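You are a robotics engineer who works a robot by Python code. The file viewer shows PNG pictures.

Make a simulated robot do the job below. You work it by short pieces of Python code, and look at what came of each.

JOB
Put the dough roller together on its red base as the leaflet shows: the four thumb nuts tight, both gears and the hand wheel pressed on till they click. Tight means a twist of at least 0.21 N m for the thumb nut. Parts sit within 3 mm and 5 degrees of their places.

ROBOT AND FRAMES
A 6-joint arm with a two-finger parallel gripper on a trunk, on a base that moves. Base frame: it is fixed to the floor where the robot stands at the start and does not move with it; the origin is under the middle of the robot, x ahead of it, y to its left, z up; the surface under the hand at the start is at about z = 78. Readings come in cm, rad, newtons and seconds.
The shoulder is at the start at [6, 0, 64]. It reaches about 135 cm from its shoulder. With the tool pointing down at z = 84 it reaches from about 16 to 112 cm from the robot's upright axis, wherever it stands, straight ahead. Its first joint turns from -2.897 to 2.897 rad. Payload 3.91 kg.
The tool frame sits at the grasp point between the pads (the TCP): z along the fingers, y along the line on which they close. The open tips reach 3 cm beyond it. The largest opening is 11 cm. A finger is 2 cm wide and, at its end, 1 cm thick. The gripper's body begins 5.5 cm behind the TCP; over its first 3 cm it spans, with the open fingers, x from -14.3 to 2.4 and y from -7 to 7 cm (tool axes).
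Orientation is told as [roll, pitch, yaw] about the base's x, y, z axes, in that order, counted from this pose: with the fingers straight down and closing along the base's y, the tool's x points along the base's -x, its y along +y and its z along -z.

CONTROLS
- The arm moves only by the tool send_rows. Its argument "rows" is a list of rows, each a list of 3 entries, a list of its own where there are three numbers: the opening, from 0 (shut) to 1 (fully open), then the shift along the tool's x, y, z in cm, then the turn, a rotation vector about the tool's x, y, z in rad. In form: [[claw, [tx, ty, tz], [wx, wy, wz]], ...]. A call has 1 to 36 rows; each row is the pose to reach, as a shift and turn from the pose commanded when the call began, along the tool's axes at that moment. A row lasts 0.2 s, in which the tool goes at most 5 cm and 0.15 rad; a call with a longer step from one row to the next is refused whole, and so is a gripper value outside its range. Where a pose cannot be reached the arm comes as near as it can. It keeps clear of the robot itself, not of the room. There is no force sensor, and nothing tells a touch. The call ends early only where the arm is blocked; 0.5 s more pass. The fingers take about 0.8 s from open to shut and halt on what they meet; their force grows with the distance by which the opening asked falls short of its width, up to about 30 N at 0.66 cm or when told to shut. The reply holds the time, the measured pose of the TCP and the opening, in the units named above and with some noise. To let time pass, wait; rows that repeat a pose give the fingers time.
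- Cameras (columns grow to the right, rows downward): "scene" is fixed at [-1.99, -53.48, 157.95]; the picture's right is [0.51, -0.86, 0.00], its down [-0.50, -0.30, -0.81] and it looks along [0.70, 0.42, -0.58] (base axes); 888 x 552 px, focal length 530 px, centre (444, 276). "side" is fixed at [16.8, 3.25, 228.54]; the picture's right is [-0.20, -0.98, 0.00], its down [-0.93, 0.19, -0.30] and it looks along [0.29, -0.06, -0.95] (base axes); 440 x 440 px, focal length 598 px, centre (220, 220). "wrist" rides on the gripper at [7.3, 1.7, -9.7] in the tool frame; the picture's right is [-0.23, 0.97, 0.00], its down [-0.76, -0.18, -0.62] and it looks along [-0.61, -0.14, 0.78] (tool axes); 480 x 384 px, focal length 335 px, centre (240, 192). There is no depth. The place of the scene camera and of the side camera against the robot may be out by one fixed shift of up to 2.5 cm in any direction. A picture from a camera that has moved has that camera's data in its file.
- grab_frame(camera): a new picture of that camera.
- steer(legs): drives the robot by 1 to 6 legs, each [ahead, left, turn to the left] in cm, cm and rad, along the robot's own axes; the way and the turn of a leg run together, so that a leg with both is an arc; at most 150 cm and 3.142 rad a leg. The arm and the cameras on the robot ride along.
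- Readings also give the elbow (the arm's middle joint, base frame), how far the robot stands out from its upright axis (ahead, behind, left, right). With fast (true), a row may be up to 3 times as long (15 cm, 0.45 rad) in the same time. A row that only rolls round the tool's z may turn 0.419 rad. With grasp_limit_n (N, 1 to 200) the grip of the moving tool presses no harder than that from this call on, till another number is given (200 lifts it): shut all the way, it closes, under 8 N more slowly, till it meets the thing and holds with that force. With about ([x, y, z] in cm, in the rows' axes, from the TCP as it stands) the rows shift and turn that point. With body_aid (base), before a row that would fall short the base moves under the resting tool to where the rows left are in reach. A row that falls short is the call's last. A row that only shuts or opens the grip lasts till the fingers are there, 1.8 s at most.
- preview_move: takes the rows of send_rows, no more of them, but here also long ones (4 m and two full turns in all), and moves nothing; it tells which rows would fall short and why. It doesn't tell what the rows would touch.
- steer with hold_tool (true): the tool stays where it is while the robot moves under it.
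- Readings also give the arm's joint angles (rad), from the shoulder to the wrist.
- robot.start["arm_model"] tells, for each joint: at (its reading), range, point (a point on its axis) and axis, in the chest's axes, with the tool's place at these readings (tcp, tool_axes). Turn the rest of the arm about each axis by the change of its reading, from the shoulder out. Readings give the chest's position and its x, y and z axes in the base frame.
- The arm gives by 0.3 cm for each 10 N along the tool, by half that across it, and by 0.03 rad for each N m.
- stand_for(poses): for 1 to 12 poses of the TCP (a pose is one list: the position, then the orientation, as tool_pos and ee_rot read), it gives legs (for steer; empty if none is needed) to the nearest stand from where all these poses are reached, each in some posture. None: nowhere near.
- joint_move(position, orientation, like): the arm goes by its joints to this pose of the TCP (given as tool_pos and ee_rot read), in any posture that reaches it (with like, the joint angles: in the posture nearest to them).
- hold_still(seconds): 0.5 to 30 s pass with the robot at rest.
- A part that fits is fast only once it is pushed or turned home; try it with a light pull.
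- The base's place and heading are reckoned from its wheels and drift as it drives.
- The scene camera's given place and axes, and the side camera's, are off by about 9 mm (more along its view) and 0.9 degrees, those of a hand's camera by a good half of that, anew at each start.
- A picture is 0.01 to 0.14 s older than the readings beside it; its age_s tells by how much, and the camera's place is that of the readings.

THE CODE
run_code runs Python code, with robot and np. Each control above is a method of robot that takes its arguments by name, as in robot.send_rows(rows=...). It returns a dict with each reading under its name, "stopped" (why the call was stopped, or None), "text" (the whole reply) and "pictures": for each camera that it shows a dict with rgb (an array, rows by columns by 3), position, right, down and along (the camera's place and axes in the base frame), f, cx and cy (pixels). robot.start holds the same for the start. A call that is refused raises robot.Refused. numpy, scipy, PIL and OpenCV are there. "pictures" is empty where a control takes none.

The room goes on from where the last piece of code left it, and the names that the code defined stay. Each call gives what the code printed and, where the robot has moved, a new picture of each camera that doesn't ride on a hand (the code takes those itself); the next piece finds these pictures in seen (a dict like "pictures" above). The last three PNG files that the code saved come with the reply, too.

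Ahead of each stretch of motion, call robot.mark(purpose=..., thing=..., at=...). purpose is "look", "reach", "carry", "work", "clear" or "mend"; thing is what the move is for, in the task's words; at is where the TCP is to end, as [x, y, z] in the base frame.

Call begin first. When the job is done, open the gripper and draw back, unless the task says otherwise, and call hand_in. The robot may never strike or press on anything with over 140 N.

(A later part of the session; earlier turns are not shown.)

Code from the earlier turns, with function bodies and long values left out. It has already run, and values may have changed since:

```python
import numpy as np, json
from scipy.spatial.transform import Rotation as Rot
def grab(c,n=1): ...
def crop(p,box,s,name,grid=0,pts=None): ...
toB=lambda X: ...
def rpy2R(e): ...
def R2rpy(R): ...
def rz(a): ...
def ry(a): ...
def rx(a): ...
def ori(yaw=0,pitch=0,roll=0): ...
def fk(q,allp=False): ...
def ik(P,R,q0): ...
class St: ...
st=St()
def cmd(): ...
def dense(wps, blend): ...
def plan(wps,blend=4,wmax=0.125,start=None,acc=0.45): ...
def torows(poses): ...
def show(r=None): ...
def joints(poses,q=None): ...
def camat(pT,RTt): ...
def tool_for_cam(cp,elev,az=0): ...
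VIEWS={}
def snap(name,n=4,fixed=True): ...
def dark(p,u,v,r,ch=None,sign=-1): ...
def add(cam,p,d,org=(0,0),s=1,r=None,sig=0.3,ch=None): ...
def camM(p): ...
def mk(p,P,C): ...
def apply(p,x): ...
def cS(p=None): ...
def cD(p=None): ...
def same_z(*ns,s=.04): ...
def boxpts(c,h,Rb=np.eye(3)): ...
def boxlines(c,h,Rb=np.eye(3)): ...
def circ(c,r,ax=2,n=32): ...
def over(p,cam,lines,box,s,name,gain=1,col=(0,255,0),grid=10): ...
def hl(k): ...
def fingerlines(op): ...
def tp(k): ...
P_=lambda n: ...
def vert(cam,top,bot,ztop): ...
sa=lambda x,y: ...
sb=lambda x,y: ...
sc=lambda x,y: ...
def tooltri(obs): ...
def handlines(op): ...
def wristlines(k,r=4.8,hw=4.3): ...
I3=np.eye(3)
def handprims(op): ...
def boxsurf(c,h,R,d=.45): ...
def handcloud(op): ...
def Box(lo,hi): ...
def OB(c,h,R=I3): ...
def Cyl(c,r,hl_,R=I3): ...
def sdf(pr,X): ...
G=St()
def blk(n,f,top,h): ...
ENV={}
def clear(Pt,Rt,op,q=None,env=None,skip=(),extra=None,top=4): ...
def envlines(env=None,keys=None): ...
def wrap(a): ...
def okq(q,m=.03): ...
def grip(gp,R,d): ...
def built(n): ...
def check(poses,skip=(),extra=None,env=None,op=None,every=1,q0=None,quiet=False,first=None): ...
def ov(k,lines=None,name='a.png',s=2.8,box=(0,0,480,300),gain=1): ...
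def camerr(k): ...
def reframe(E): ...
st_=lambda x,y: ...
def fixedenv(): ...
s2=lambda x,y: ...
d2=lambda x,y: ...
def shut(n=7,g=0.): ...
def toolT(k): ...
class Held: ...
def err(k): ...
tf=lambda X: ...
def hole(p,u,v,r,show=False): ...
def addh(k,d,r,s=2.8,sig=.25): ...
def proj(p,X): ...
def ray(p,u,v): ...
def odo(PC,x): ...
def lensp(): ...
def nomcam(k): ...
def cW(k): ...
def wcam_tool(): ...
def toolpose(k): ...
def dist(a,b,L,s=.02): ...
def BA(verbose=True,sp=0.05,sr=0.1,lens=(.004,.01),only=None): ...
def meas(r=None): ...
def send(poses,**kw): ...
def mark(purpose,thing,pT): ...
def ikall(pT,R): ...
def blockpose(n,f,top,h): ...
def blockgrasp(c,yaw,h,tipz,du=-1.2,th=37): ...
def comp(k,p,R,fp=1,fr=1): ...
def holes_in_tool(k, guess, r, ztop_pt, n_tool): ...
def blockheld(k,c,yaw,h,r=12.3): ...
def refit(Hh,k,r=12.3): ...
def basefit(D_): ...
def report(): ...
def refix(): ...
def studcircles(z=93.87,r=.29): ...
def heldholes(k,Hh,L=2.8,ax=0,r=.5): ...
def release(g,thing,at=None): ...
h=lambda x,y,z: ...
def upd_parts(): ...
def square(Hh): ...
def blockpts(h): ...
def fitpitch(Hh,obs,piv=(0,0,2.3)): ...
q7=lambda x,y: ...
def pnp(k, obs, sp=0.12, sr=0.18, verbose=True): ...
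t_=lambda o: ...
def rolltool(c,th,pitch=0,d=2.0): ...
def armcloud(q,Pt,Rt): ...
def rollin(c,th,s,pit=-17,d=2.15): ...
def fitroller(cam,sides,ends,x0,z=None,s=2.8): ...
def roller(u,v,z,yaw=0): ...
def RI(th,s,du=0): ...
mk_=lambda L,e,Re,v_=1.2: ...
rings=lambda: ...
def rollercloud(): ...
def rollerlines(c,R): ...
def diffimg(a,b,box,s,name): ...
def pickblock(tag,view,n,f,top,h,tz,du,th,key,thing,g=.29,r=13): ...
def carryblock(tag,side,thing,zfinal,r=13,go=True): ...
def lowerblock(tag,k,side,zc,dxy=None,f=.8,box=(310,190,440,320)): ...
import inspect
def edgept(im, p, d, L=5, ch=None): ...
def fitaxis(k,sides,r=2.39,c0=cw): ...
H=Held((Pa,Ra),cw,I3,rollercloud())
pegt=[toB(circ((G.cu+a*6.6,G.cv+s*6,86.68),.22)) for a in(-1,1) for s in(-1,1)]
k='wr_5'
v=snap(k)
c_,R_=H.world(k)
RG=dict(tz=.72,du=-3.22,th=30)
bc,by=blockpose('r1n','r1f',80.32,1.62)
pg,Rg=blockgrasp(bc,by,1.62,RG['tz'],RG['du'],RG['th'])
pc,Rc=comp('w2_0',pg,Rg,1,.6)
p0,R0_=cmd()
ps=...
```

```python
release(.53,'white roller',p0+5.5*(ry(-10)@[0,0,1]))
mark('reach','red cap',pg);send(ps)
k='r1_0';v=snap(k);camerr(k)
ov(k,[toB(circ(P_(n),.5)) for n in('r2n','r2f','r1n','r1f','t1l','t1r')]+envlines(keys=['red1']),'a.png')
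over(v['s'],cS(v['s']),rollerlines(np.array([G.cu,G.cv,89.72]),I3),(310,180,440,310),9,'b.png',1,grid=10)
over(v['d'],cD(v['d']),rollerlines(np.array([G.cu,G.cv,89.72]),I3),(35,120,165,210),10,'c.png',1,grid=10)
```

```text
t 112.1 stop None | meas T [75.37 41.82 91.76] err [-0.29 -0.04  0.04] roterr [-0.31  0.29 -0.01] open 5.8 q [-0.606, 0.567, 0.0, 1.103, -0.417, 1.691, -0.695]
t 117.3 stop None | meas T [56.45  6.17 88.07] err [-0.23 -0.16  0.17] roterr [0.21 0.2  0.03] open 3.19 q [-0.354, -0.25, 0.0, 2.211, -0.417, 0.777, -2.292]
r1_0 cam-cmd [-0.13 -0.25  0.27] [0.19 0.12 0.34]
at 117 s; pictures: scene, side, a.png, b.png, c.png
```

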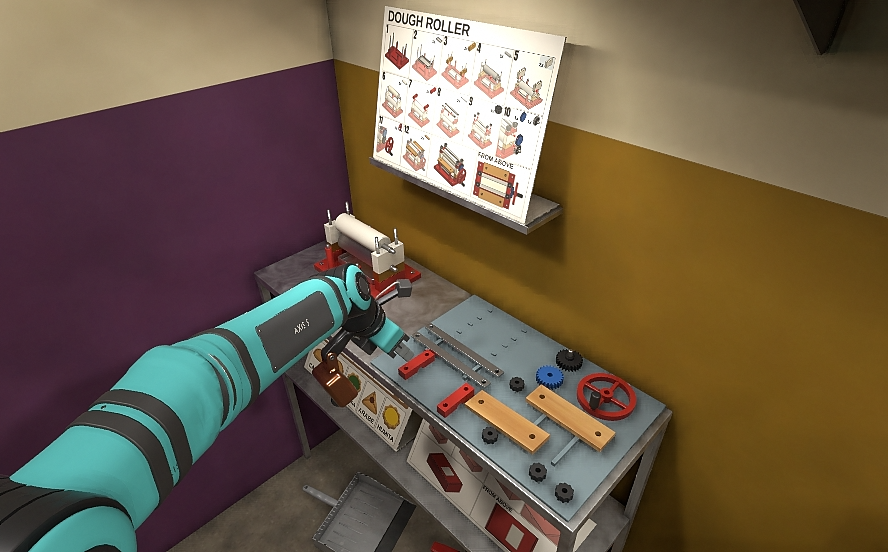

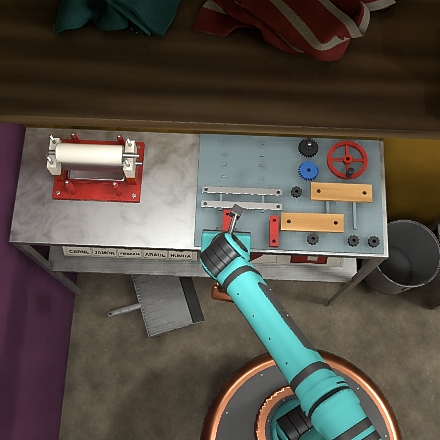

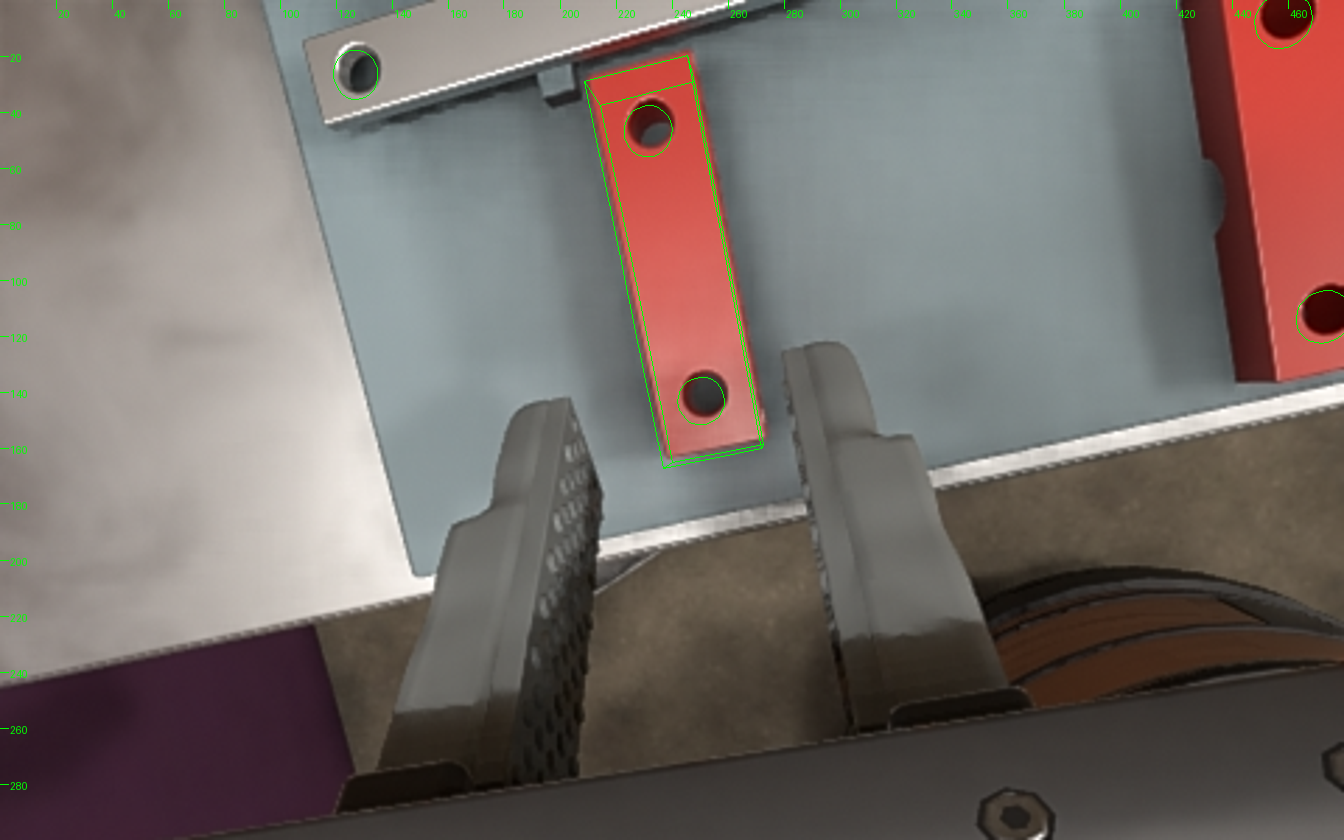

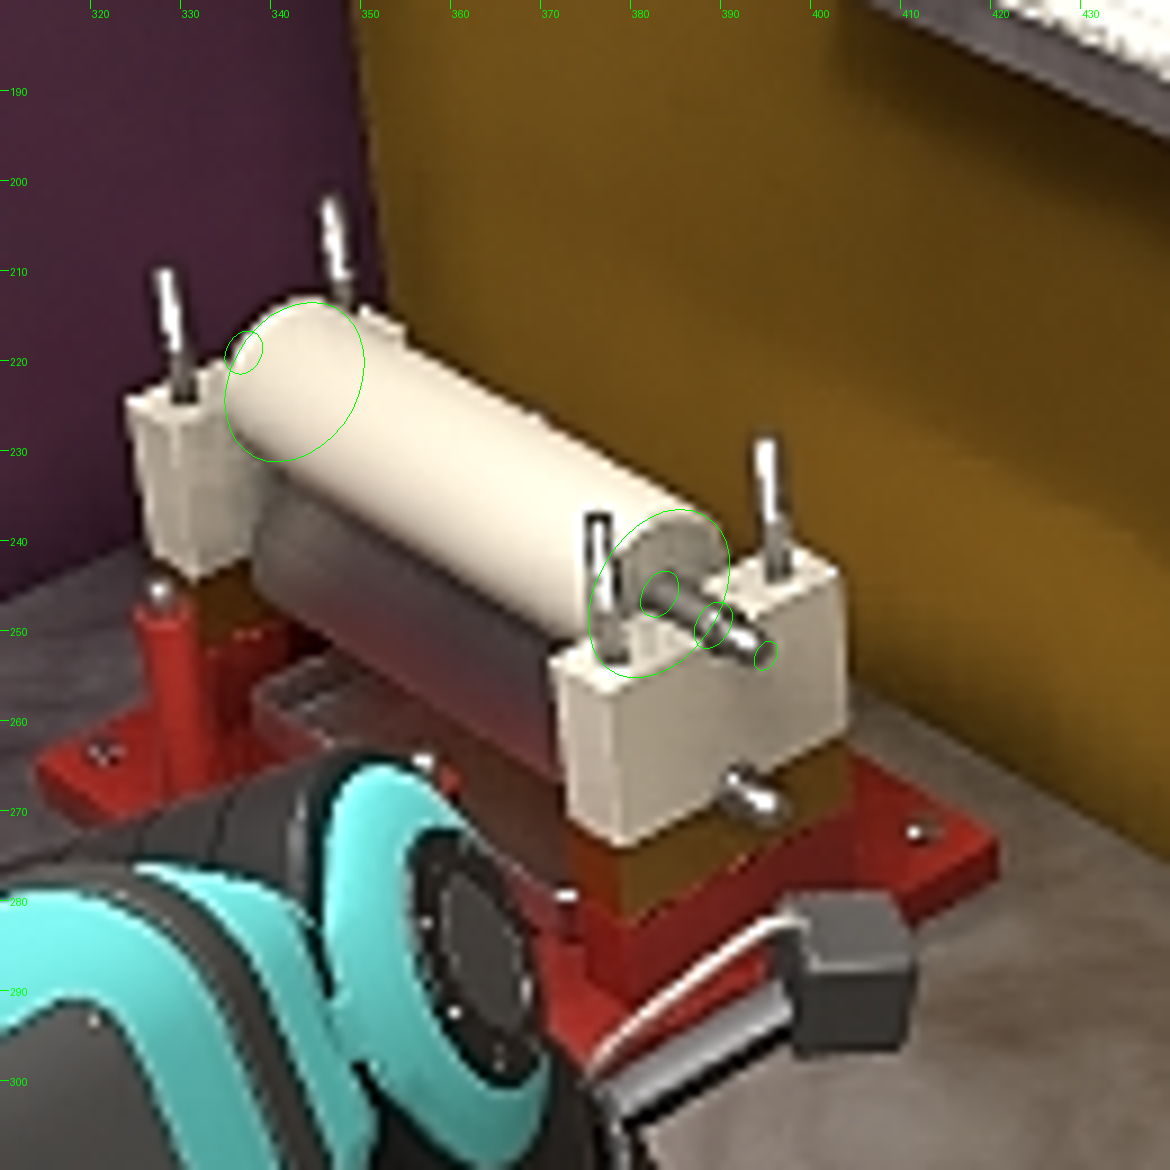

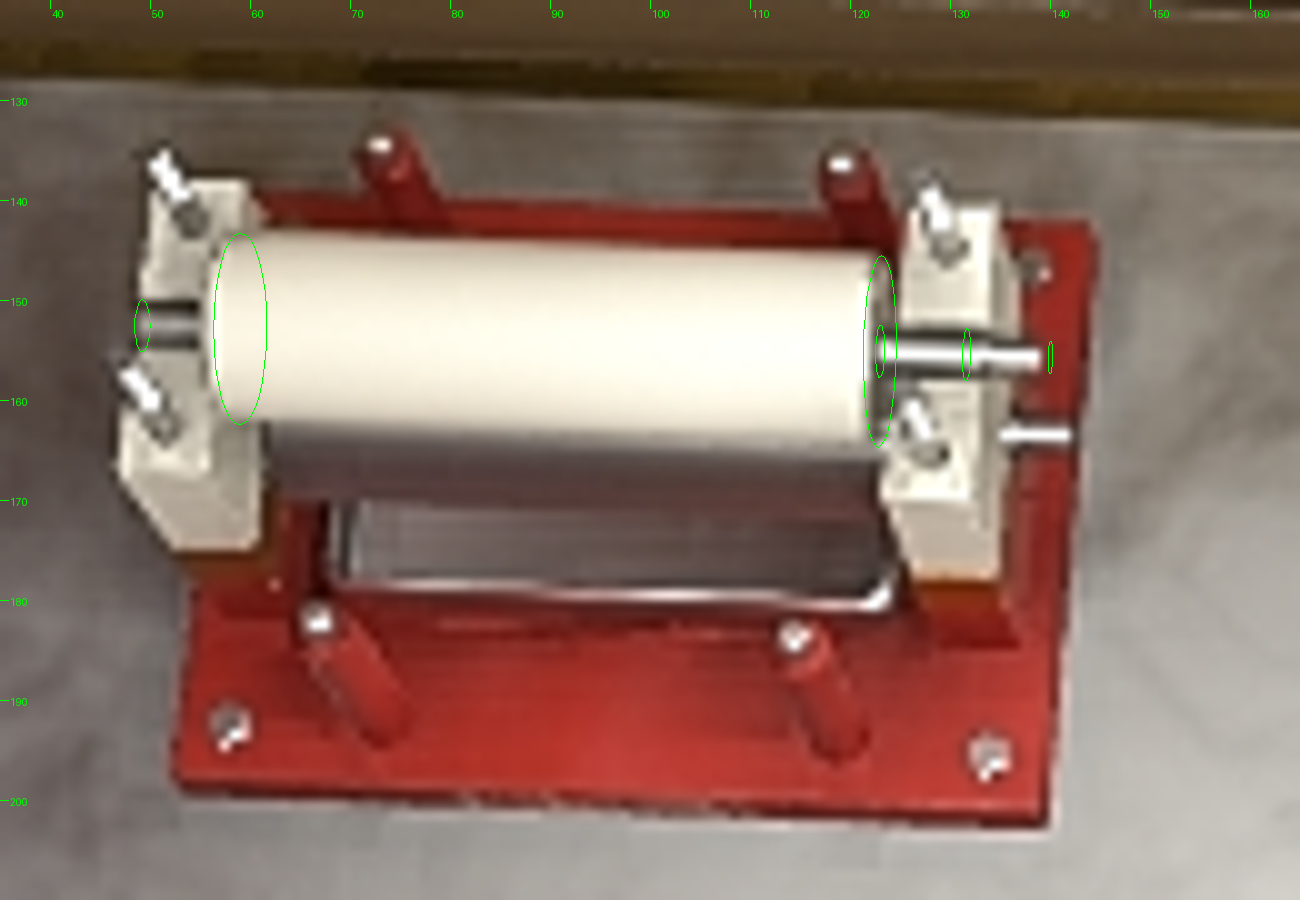

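```python
addh('r1_0',dict(r1f=(651,123),r1n=(704,393),t1l=(358,67)),8.3)
BA(sp=.09,sr=.13,verbose=False) if 'verbose' in inspect.signature(BA).parameters else BA(sp=.09,sr=.13)
camerr('r1_0')
for n in('r1f','r1n','t1l'): print(n,P_(n).round(2))
def pickcap(tag,view,n,f,key,thing,g=.29):
    h=1.62;bc,by=blockpose(n,f,80.32,h);pg,Rg=blockgrasp(bc,by,h,RG['tz'],RG['du'],RG['th']);pc,Rc=comp(view,pg,Rg,1,.6)
    ps=plan([dict(p=pc+[0,0,2.8],R=Rc,g=g),dict(p=pc,v=1.4)],blend=1.5);check(ps)
    mark('reach',thing,pg);send(ps)
    if st.r['stopped']: return
    k=tag+'_1';snap(k,3,fixed=False);dd=toolT(k)[0]-pg;print('off',dd.round(2),(meas()[0]-pg).round(2))
    ov(k,[toB(circ(P_(x),.5)) for x in(n,f)],'b.png')
    if np.abs(dd).max()>.3: return
    shut(7.5);snap(tag+'_2');camerr(tag+'_2')
    Pa=(toolT(tag+'_1')[0]+toolT(tag+'_2')[0])/2;Ra=toolT(tag+'_2')[1]
    Hh=Held((Pa,Ra),bc,rz(by),boxsurf((0,0,0),np.array([4,1.09,h/2]),I3));Hh.h=h;square(Hh);del ENV[key]
    ov(tag+'_2',heldholes(tag+'_2',Hh),'a.png');return Hh
H=pickcap('r1','r1_0','r1n','r1f','red1','red cap')
```

```text
r1f [0.1  0.34 8.4  0.07]; r1n [0.35 0.33 8.25 0.05]; t1l [-0.09  0.13  8.65  0.1 ]; 
r1_0 cam-cmd [-0.24 -0.15  0.27] [0.23 0.19 0.31]
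r1f [64.08  6.08 80.31]
r1n [58.47  6.22 80.31]
t1l [66.9  11.96 80.06]
5 rows; q end [ -20.  -11.    0.  131.  -28.   38. -126.] max step [0. 1. 0. 1. 1. 2. 2.] 
   [(-0.03, 'mat', 'tip', 4), (0.38, 'red1', 'tip', 3), (0.65, 'table', 'tip', 4)]
t 118.8 stop None | meas T [56.46  6.37 81.91] err [-0.34 -0.05  0.16] roterr [-0.1   0.39 -0.15] open 3.19 q [-0.358, -0.202, 0.0, 2.29, -0.48, 0.674, -2.21]
off [-0.09  0.2  -0.13] [-0.09  0.1  -0.11]
t 120.0 stop None | meas T [56.59  6.34 81.85] err [-0.22 -0.08  0.1 ] roterr [-0.2   0.45 -0.21] open 2.19 q [-0.356, -0.199, 0.0, 2.29, -0.478, 0.674, -2.211]
r1_2 cam-cmd [-0.28 -0.03  0.09] [-0.12  0.46  0.1 ]
at 120 s; pictures: scene, side, b.png, a.png
```

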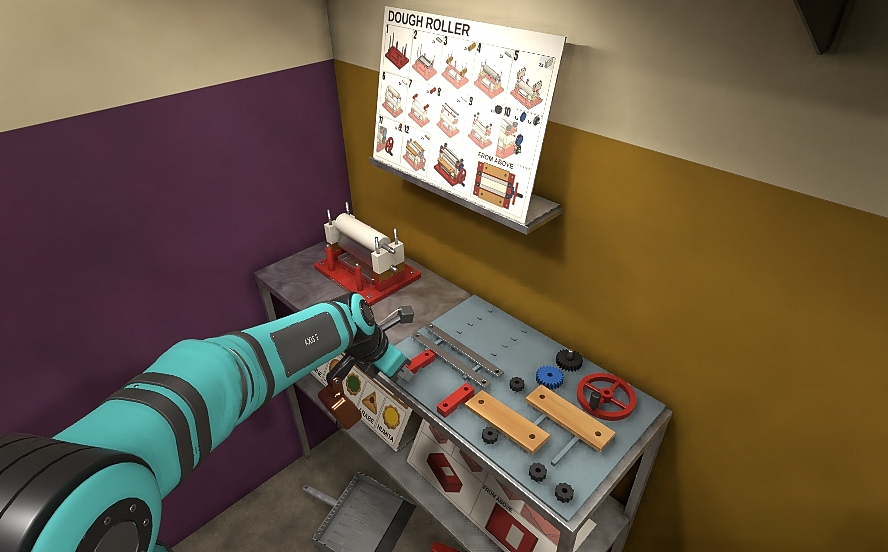

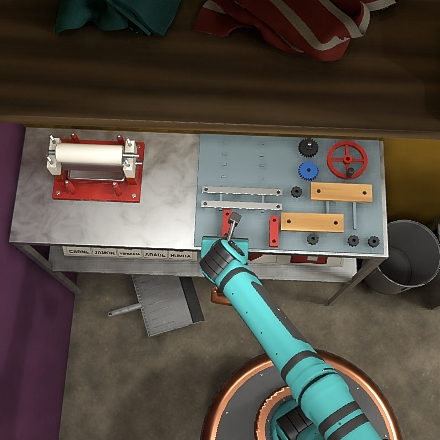

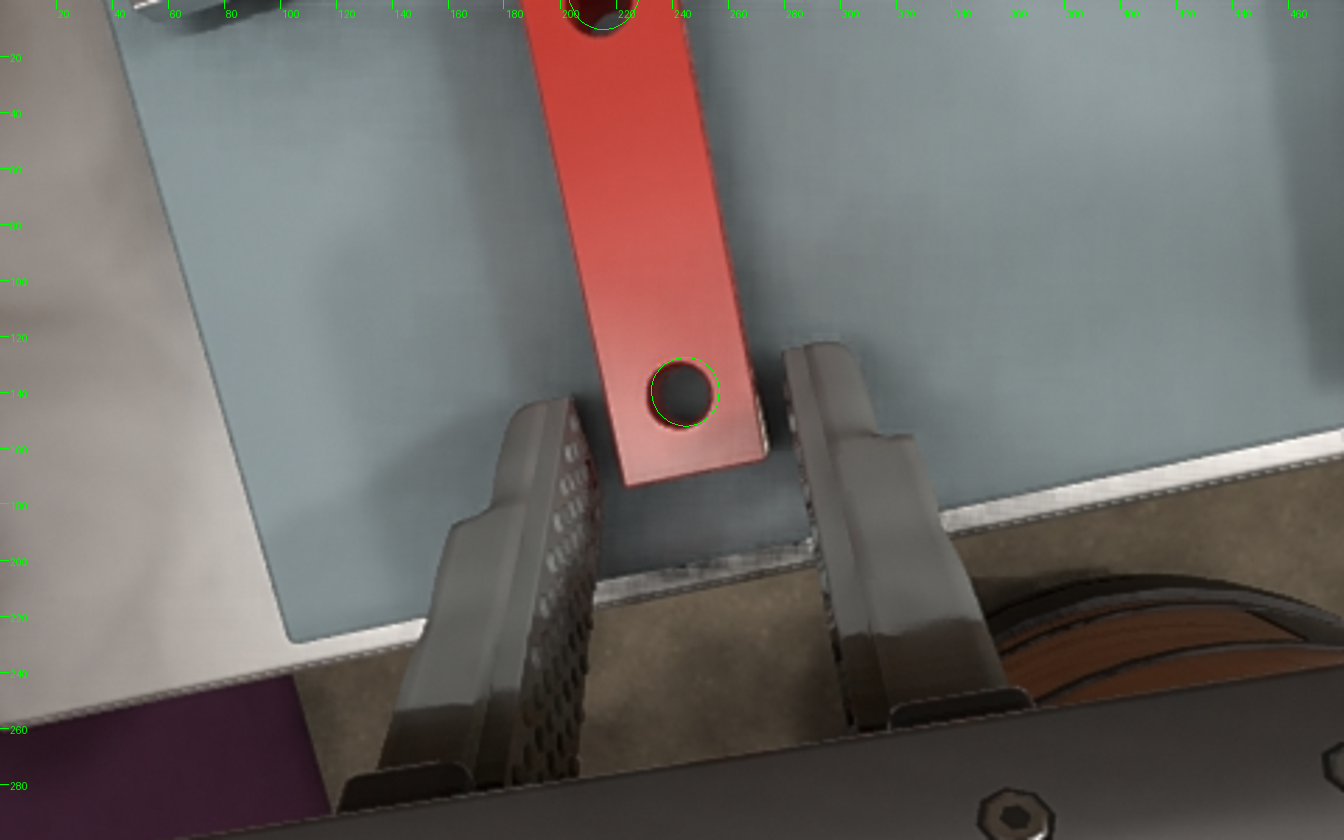

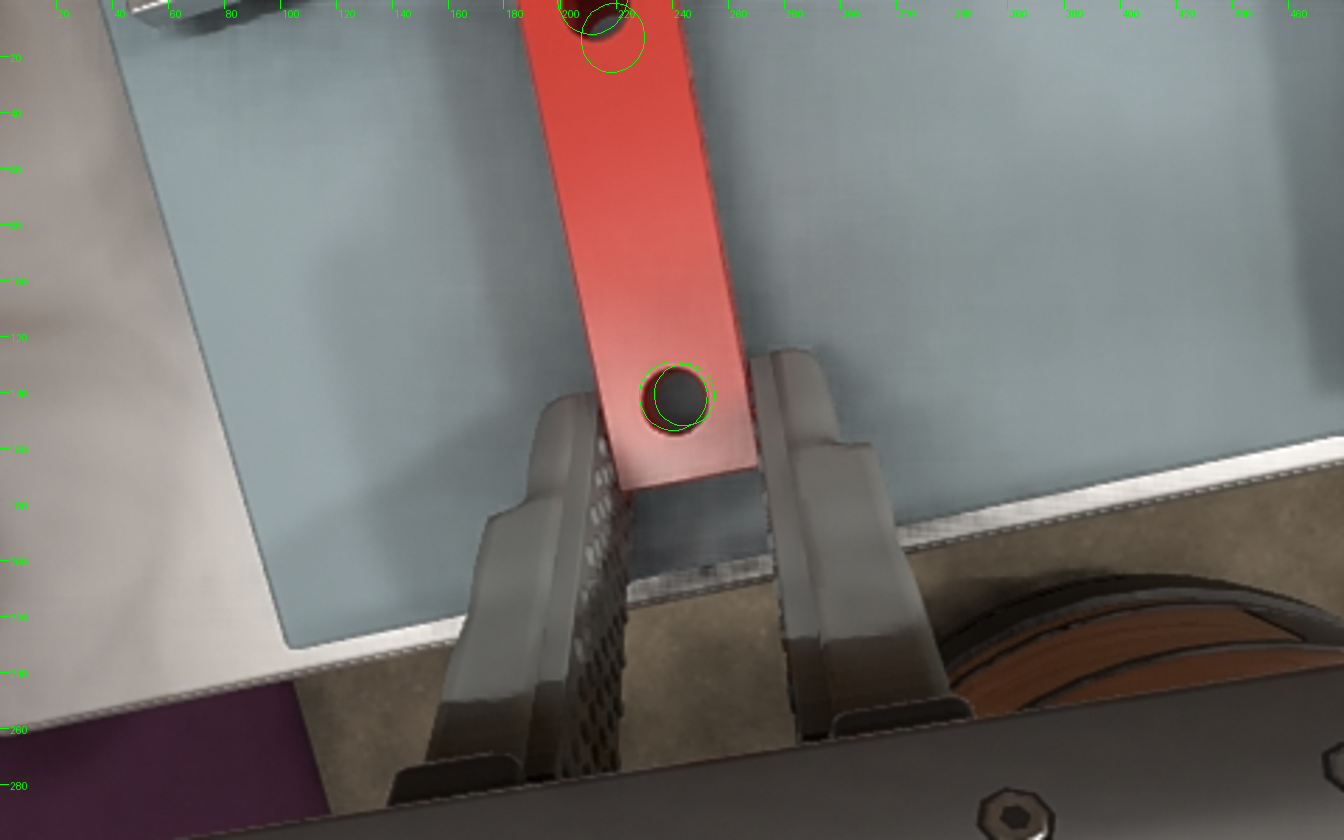

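```python
def capfit(Hh,k,apply_=True):
    n=Hh.R[:,2];top=Hh.c+n*Hh.h/2;pn=top-Hh.R[:,0]*2.8;g=proj(wcam_tool(),[pn]);o=holes_in_tool(k,g,12,top,n)[0]
    d=o[0]-pn
    # far hole's lower rim point
    pf_=top+Hh.R[:,0]*2.8;gf=proj(wcam_tool(),[pf_+d-Hh.R[:,0]*.5])[0];e=edgept(VIEWS[k]['w']['rgb'],gf,(.2,1),3.5,ch=(1,0,0))
    print('near px',np.round(o[1:],2),'shift',d.round(2),'far rim pred',gf.round(1),'seen',e.round(1))
    if apply_: Hh.c=Hh.c+d
capfit(H,'r1_2');print(H.c)
carryblock('r1',+1,'red cap',90.38,go=False)
```

```text
near px [240.97 143.42  12.05] shift [-0.07  0.01 -0.04] far rim pred [214.8  14. ] seen [214.9  14.3]
[2.92165362 0.00659398 4.37618878]
17 rows; q end [ -40.   25.    0.   71.  -25.   68. -120.] max step [2. 4. 0. 6. 2. 3. 2.] 
   [(0.3, 'studs', 'held', 16), (0.59, 'tie1', 'held', 0), (0.82, 'mat', 'held', 0), (1.5, 'table', 'held', 0), (2.17, 'whiteB', 'held', 16)]
at 120 s; pictures: none, as the robot has not moved
```

```python
carryblock('r1',+1,'red cap',90.38);capfit(H,'r1_3',False)
ov('r1_3',studcircles()+heldholes('r1_3',H),'b.png',s=16,box=(210,115,275,175),gain=1.3)
```

```text
17 rows; q end [ -40.   25.    0.   71.  -25.   68. -120.] max step [2. 4. 0. 6. 2. 3. 2.] 
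   [(0.3, 'studs', 'held', 16), (0.59, 'tie1', 'held', 0), (0.82, 'mat', 'held', 0), (1.5, 'table', 'held', 0), (2.17, 'whiteB', 'held', 16)]
t 124.6 stop None | meas T [71.03 50.36 97.35] err [-0.47  0.06 -0.07] roterr [-0.3   0.1  -0.03] open 2.13 q [-0.703, 0.421, 0.0, 1.244, -0.443, 1.183, -2.1]
r1_3 cam-cmd [-0.55  0.09 -0.07] [-0.31  0.04  0.3 ]
[ 0.05  0.07 94.99] [-0.11  0.04  0.08]
near px [240.4  142.5   11.65] shift [ 0.04 -0.02  0.02] far rim pred [214.2  13. ] seen [214.7  15.2]
at 125 s; pictures: scene, side, a.png, b.png
```

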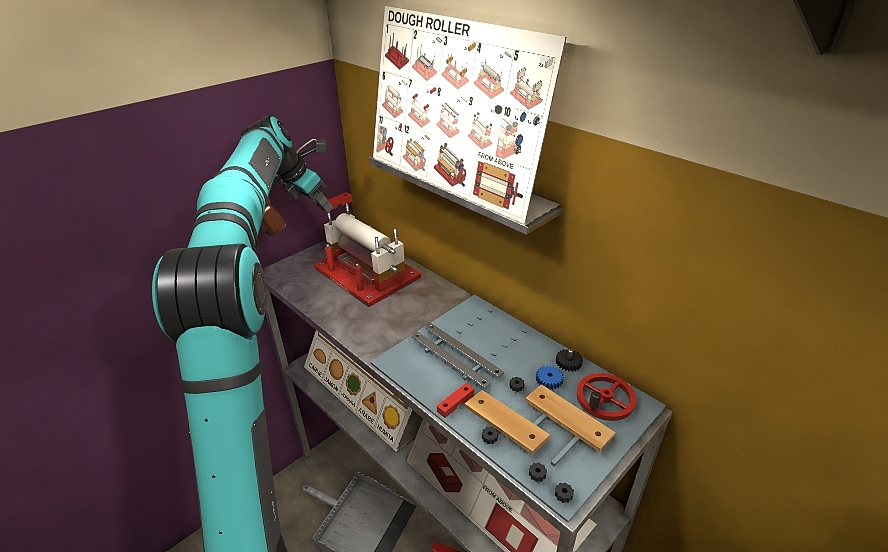

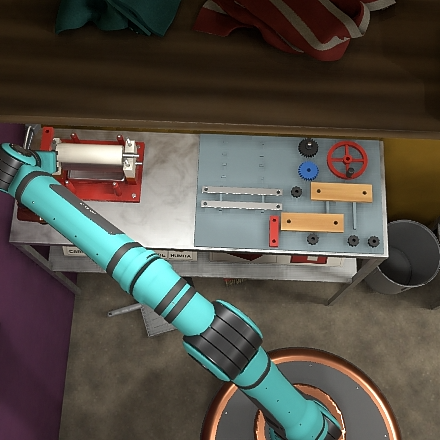

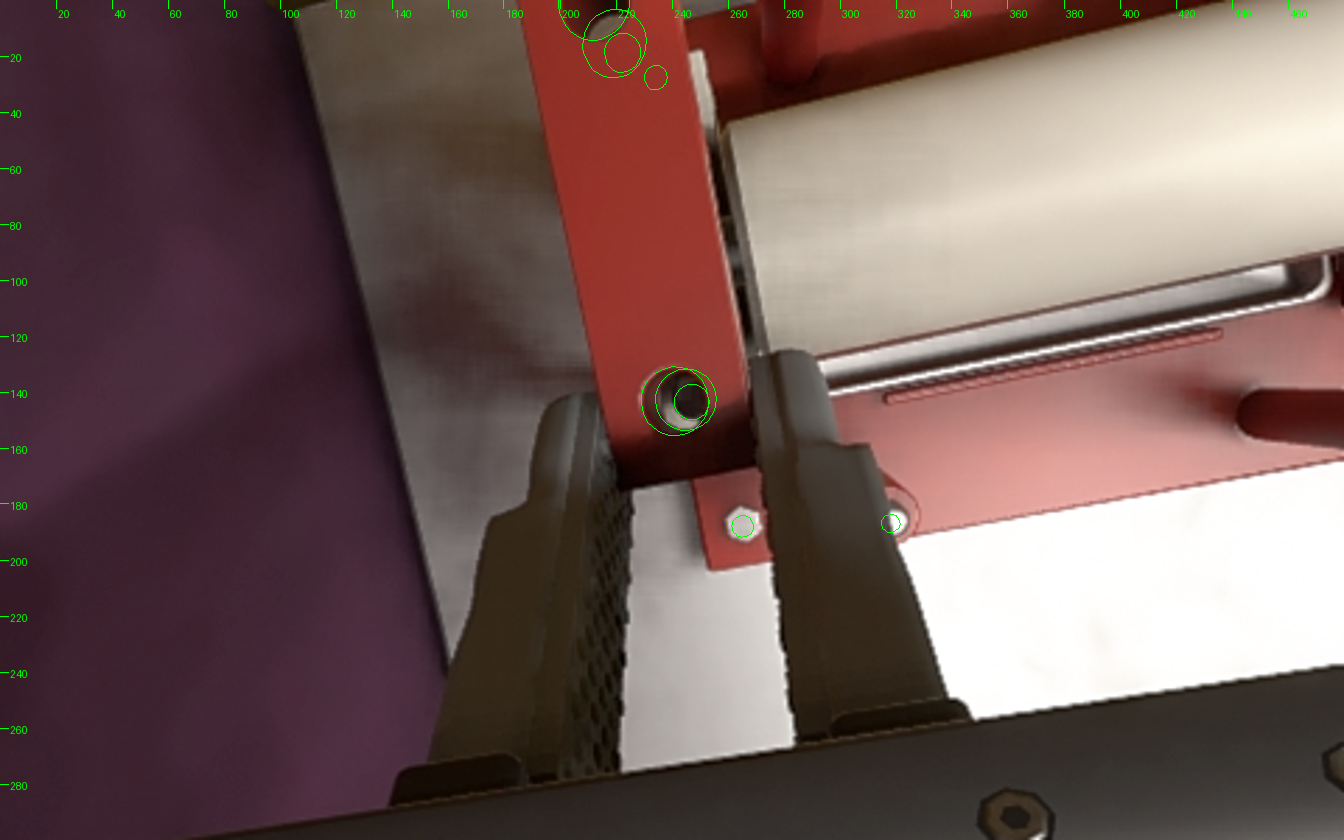

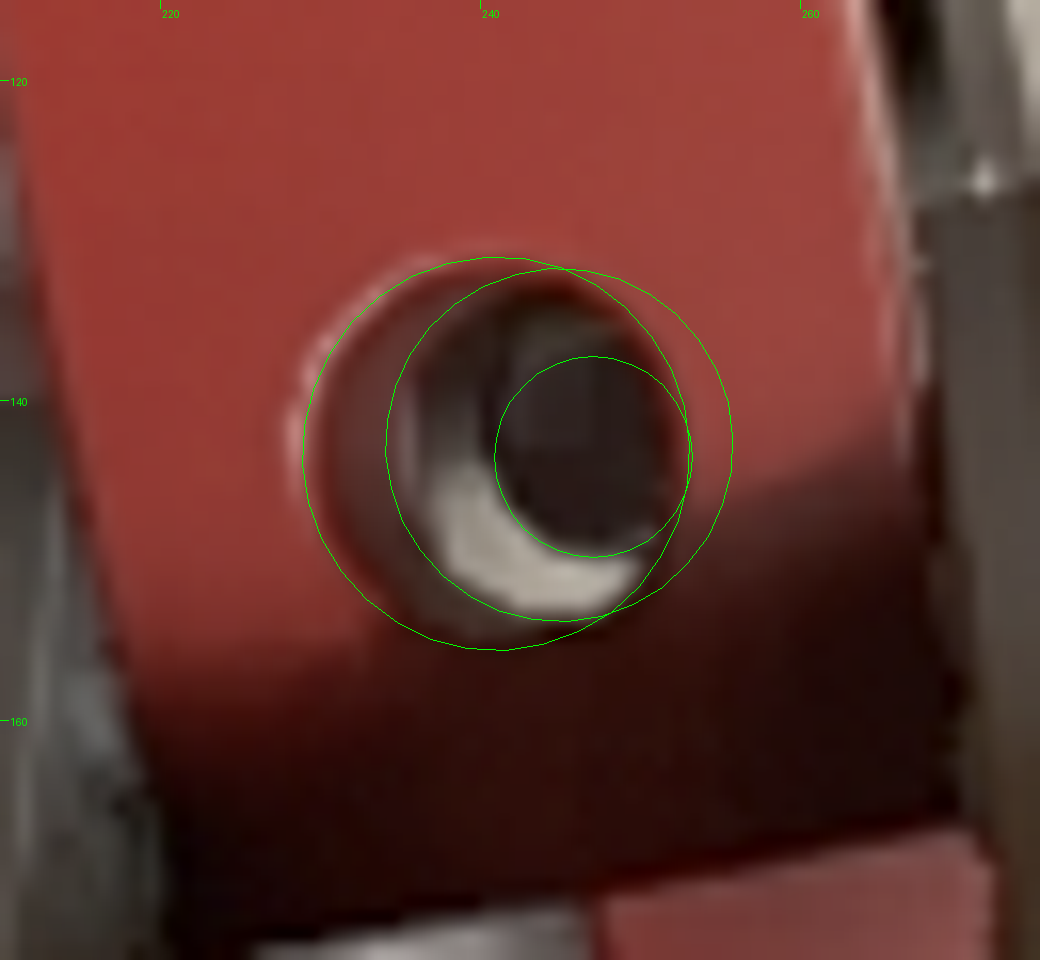

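```python
lowerblock('r1','r1_3',+1,90.28,dxy=(.03,-.08),box=(290,160,420,290))
```

```text
6 rows; q end [ -40.   25.    0.   75.  -26.   63. -118.] max step [0. 1. 0. 1. 0. 1. 1.] 
   [(-0.45, 'whiteB', 'tip', 5), (0.03, 'whiteL', 'tip', 5), (0.59, 'studs', 'tip', 3), (3.49, 'steelB', 'tip', 5)]
t 126.1 stop None | meas T [71.09 50.16 93.02] err [-0.43 -0.06  0.31] roterr [-0.1  -0.07  0.02] open 2.13 q [-0.702, 0.424, 0.0, 1.319, -0.459, 1.11, -2.063]
r1_5 cam-cmd [-0.55  0.24  0.37] [-0.16  0.08  0.15]
[75.68 50.44 90.72] [ 0.04  0.08 -0.07]
at 126 s; pictures: scene, side, a.png, b.png
```

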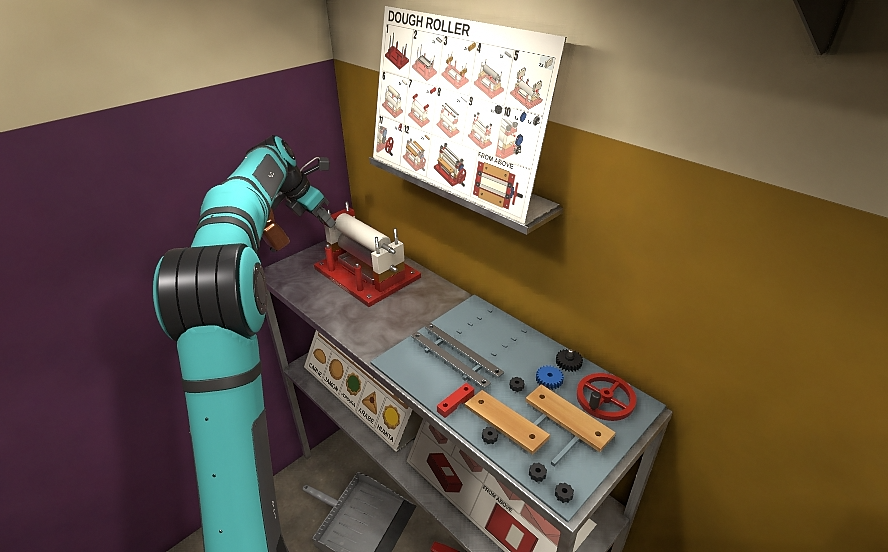

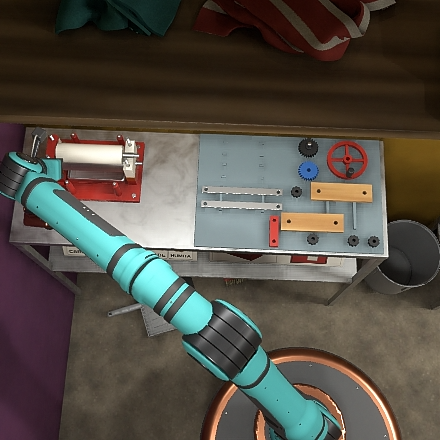

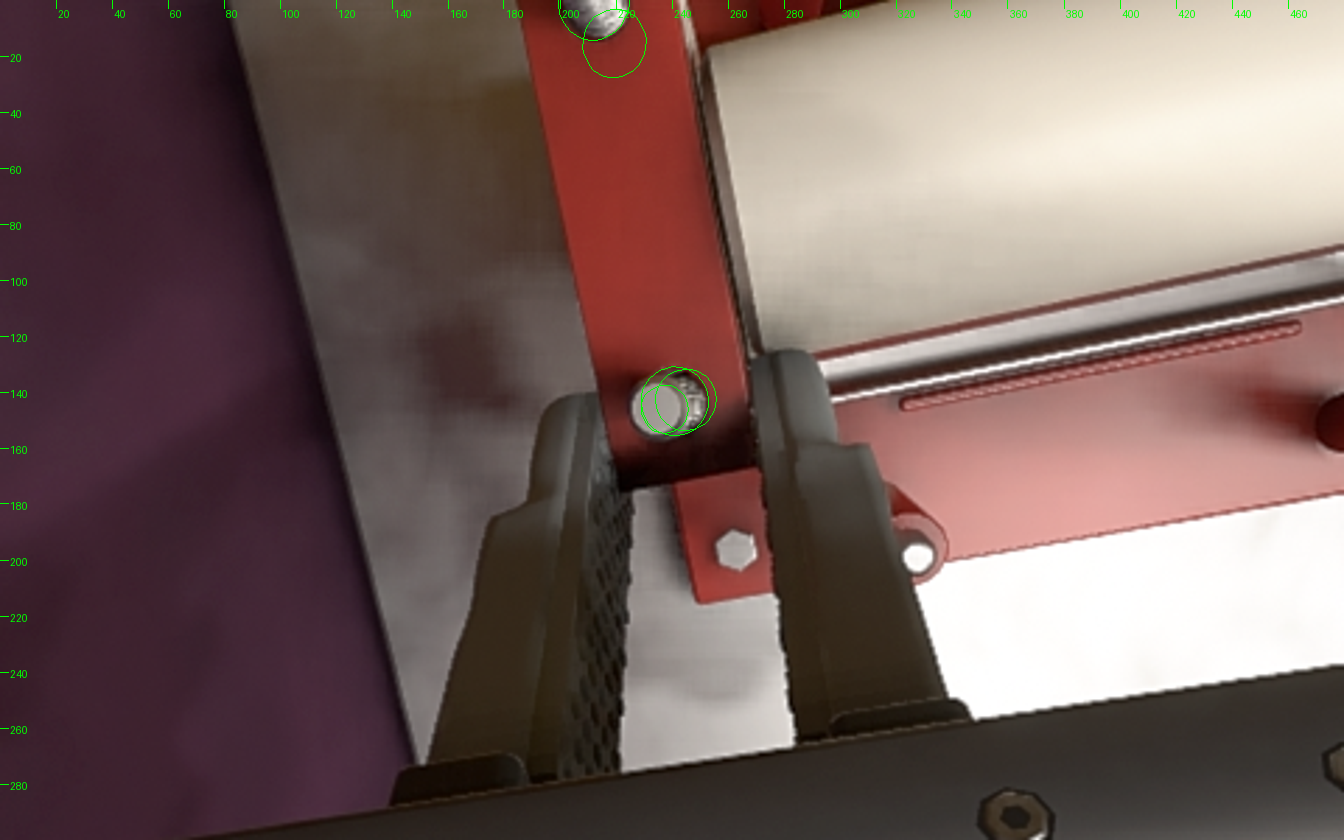

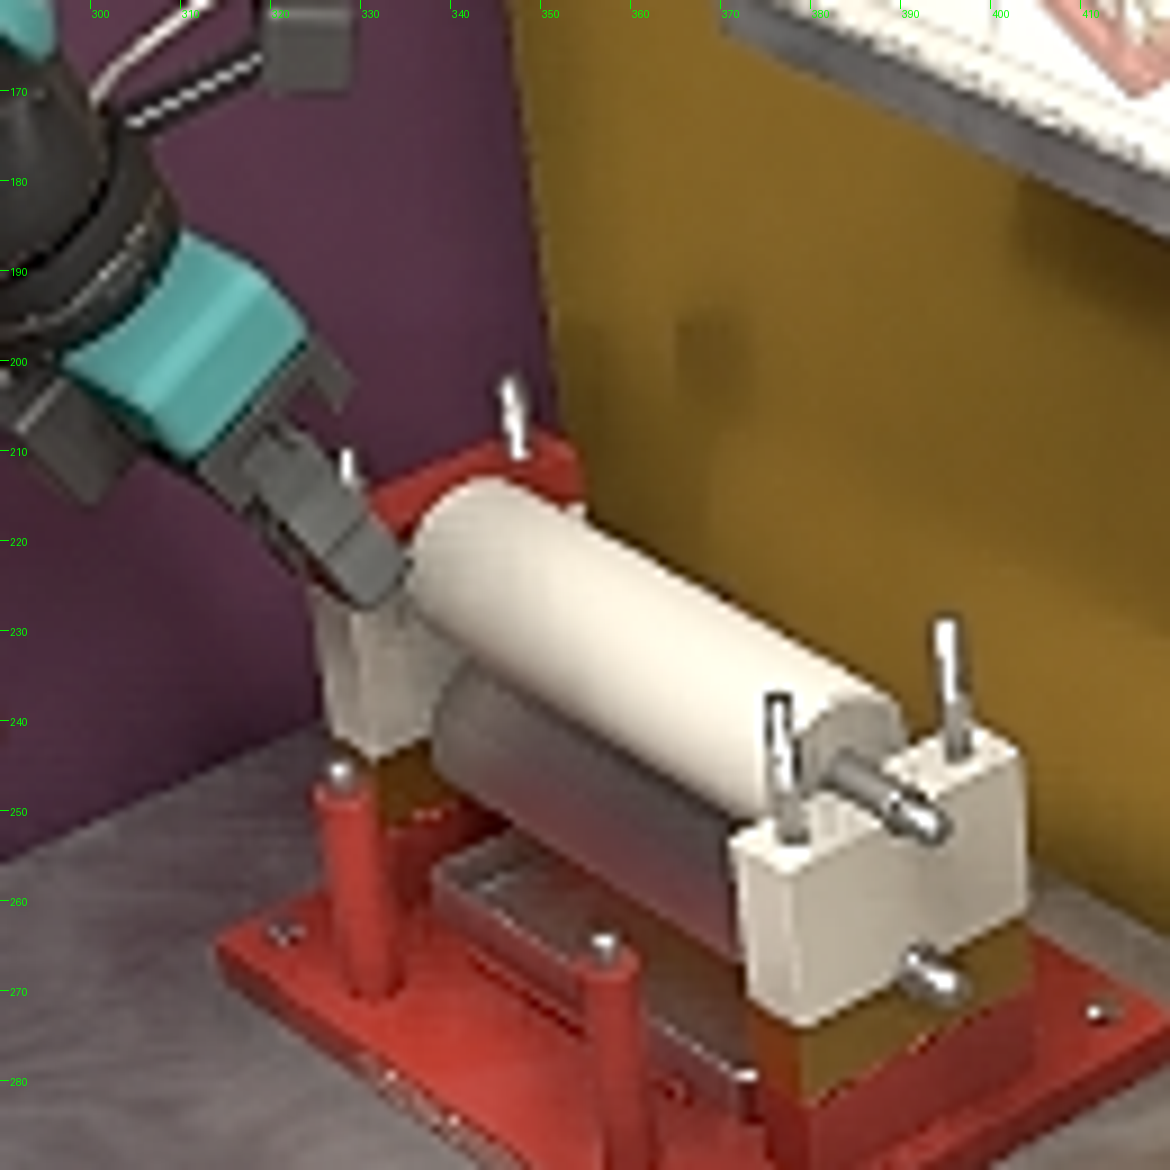

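```python
ENV['redL']=[OB((G.cu,G.cv+9.5,90.4),(4,1.09,.82))]
bc,by=blockpose('r2n','r2f',80.32,1.62);print(bc,by)
pg,Rg=blockgrasp(bc,by,1.62,RG['tz'],RG['du'],RG['th']);pc,Rc=comp('w2_0',pg,Rg,1,.6)
p0,R0_=cmd()
ps=plan([dict(p=p0-4*R0_[:,2]+[-1.5,0,-.5],v=2.5),dict(p=(60,30,95.5)),dict(p=pc+[0,3,8.5],R=Rc,g=.29),dict(p=pc+[0,0,6.0],v=2.5)],blend=[3,8,2.5],start=(p0,R0_,.28))
q=check(ps,first=(p0,R0_,.28))
release(.28,'red cap',p0-4*R0_[:,2]+[-1.5,0,-.5])
mark('reach','second red cap',pg);send(ps)
k='r2_0';v=snap(k);camerr(k)
ov(k,[toB(circ(P_(n),.5)) for n in('r2n','r2f','o1l','t1r')]+envlines(keys=['red2']),'a.png')
over(v['s'],cS(v['s']),envlines(keys=['redL']),(310,180,440,310),9,'b.png',1,grid=10)
```

```text
[60.11227991 -6.0237489  79.51      ] -0.22176717336015897
18 rows; q end [  -5.  -21.    0.  132.  -14.   40. -154.] max step [5. 4. 0. 6. 2. 2. 6.] 
   [(0.35, 'redL', 'tip', 0), (0.42, 'whiteB', 'tip', 0), (0.72, 'whiteL', 'tip', 0), (1.0, 'studs', 'tip', 1)]
t 126.7 stop None | meas T [71.18 50.24 92.69] err [-0.35  0.02 -0.02] roterr [-0.3   0.1  -0.15] open 3.04 q [-0.702, 0.426, 0.0, 1.323, -0.461, 1.108, -2.059]
t 131.5 stop None | meas T [55.22 -6.09 88.25] err [-0.3  -0.15  0.35] roterr [-0.14  0.32  0.07] open 3.15 q [-0.079, -0.368, 0.0, 2.299, -0.237, 0.723, -2.691]
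r2_0 cam-cmd [-0.31 -0.02  0.31] [-0.2   0.25  0.29]
at 131 s; pictures: scene, side, a.png, b.png
```

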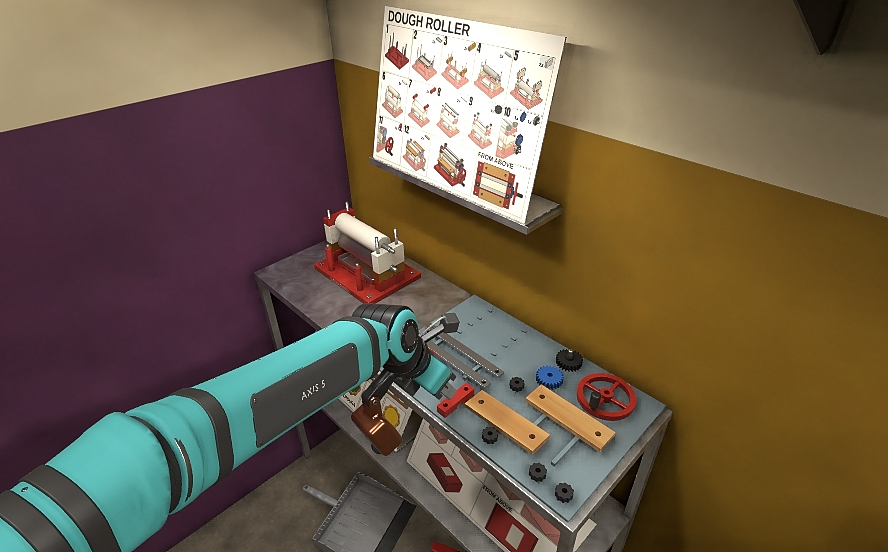

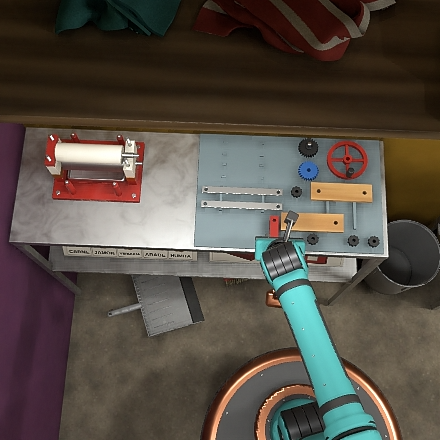

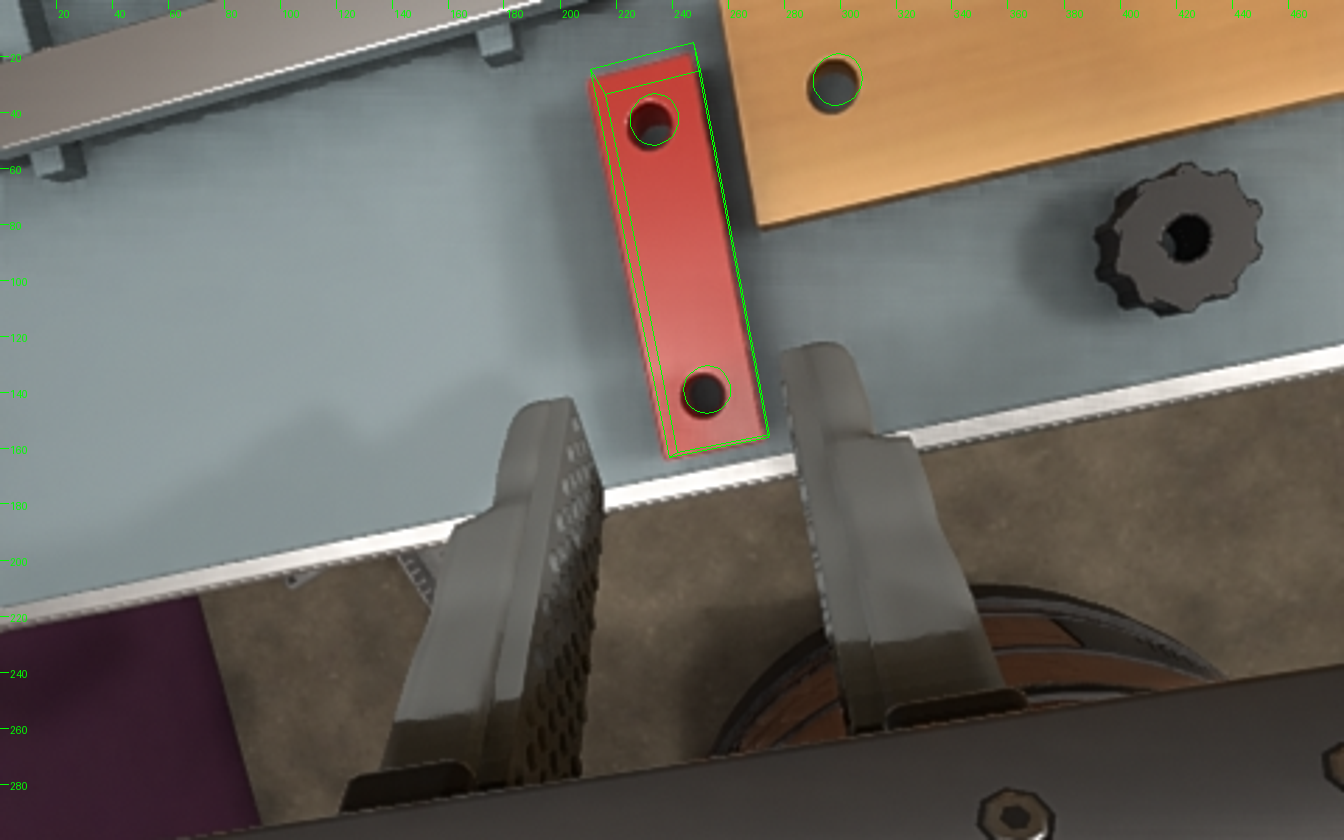

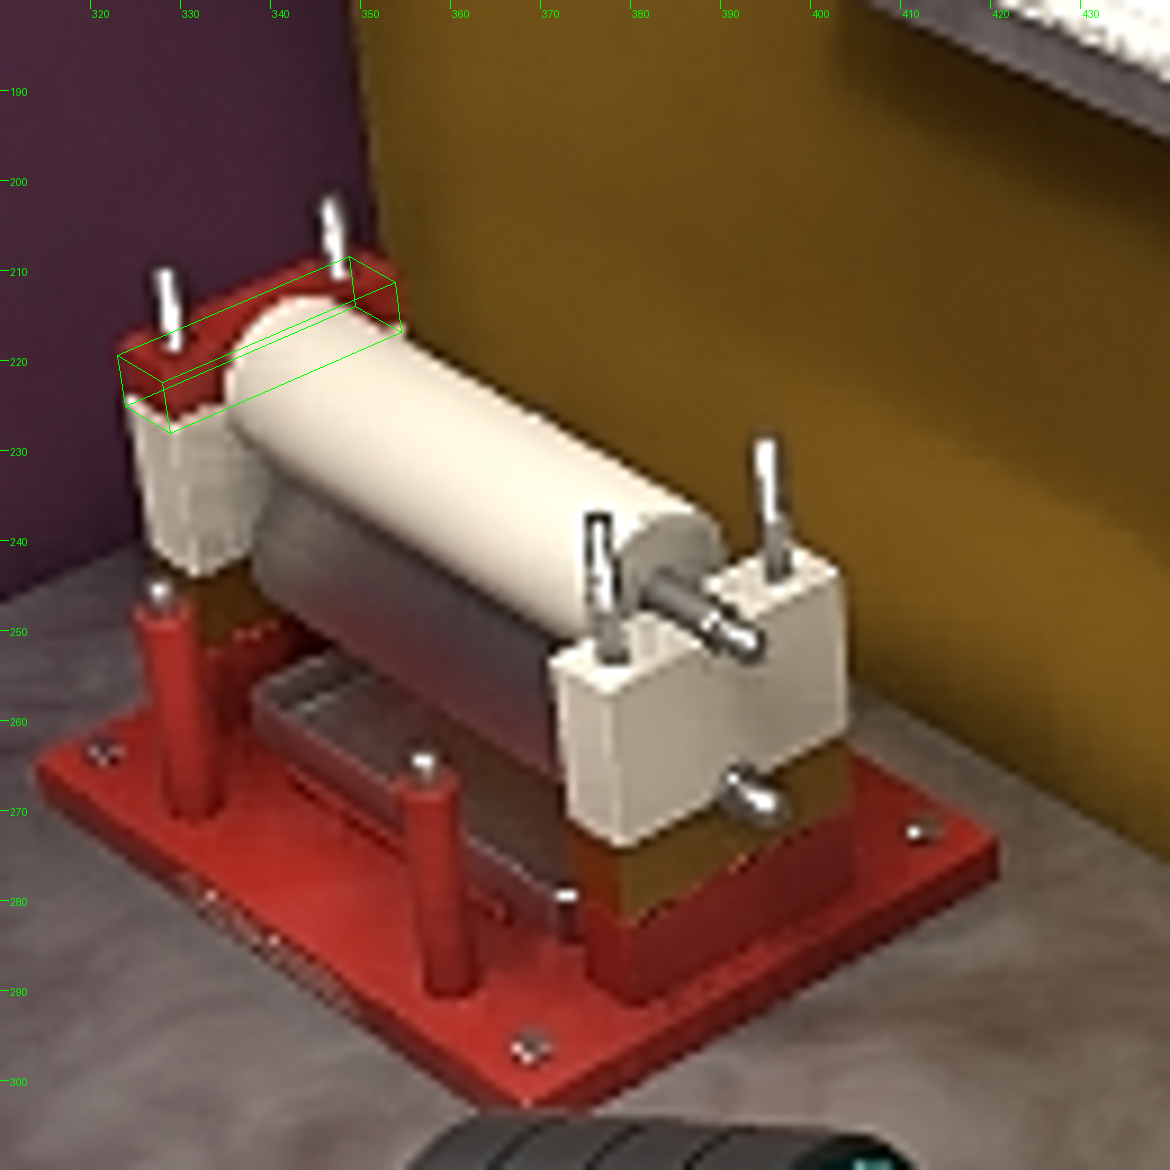

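```python
S_=grab('scene',12)
over(S_,cS(S_),envlines(keys=['redL','whiteL','brassL','whiteR','brassR','ped'])+studcircles(),(315,195,415,295),13,'a.png',1.2,grid=10)
crop(np.clip((S_['rgb']/255.)**.75*255,0,255).astype(np.uint8),(315,195,415,295),13,'b.png',10)
print({k:ENV[k][0][1:3] for k in('ped','brassR','brassL','whiteR')})
```

```text
{'ped': (array([75.6 , 31.32, 80.9 ]), array([4.  , 1.05, 1.5 ])), 'brassR': (array([75.57885796, 31.3011724 , 83.56      ]), array([4.  , 1.09, 1.15])), 'brassL': (array([75.57885796, 50.3011724 , 83.56      ]), array([4.  , 1.09, 1.15])), 'whiteR': (array([75.6 , 31.32, 87.15]), array([4.  , 1.09, 2.43]))}
at 131 s; pictures: a.png, b.png
```

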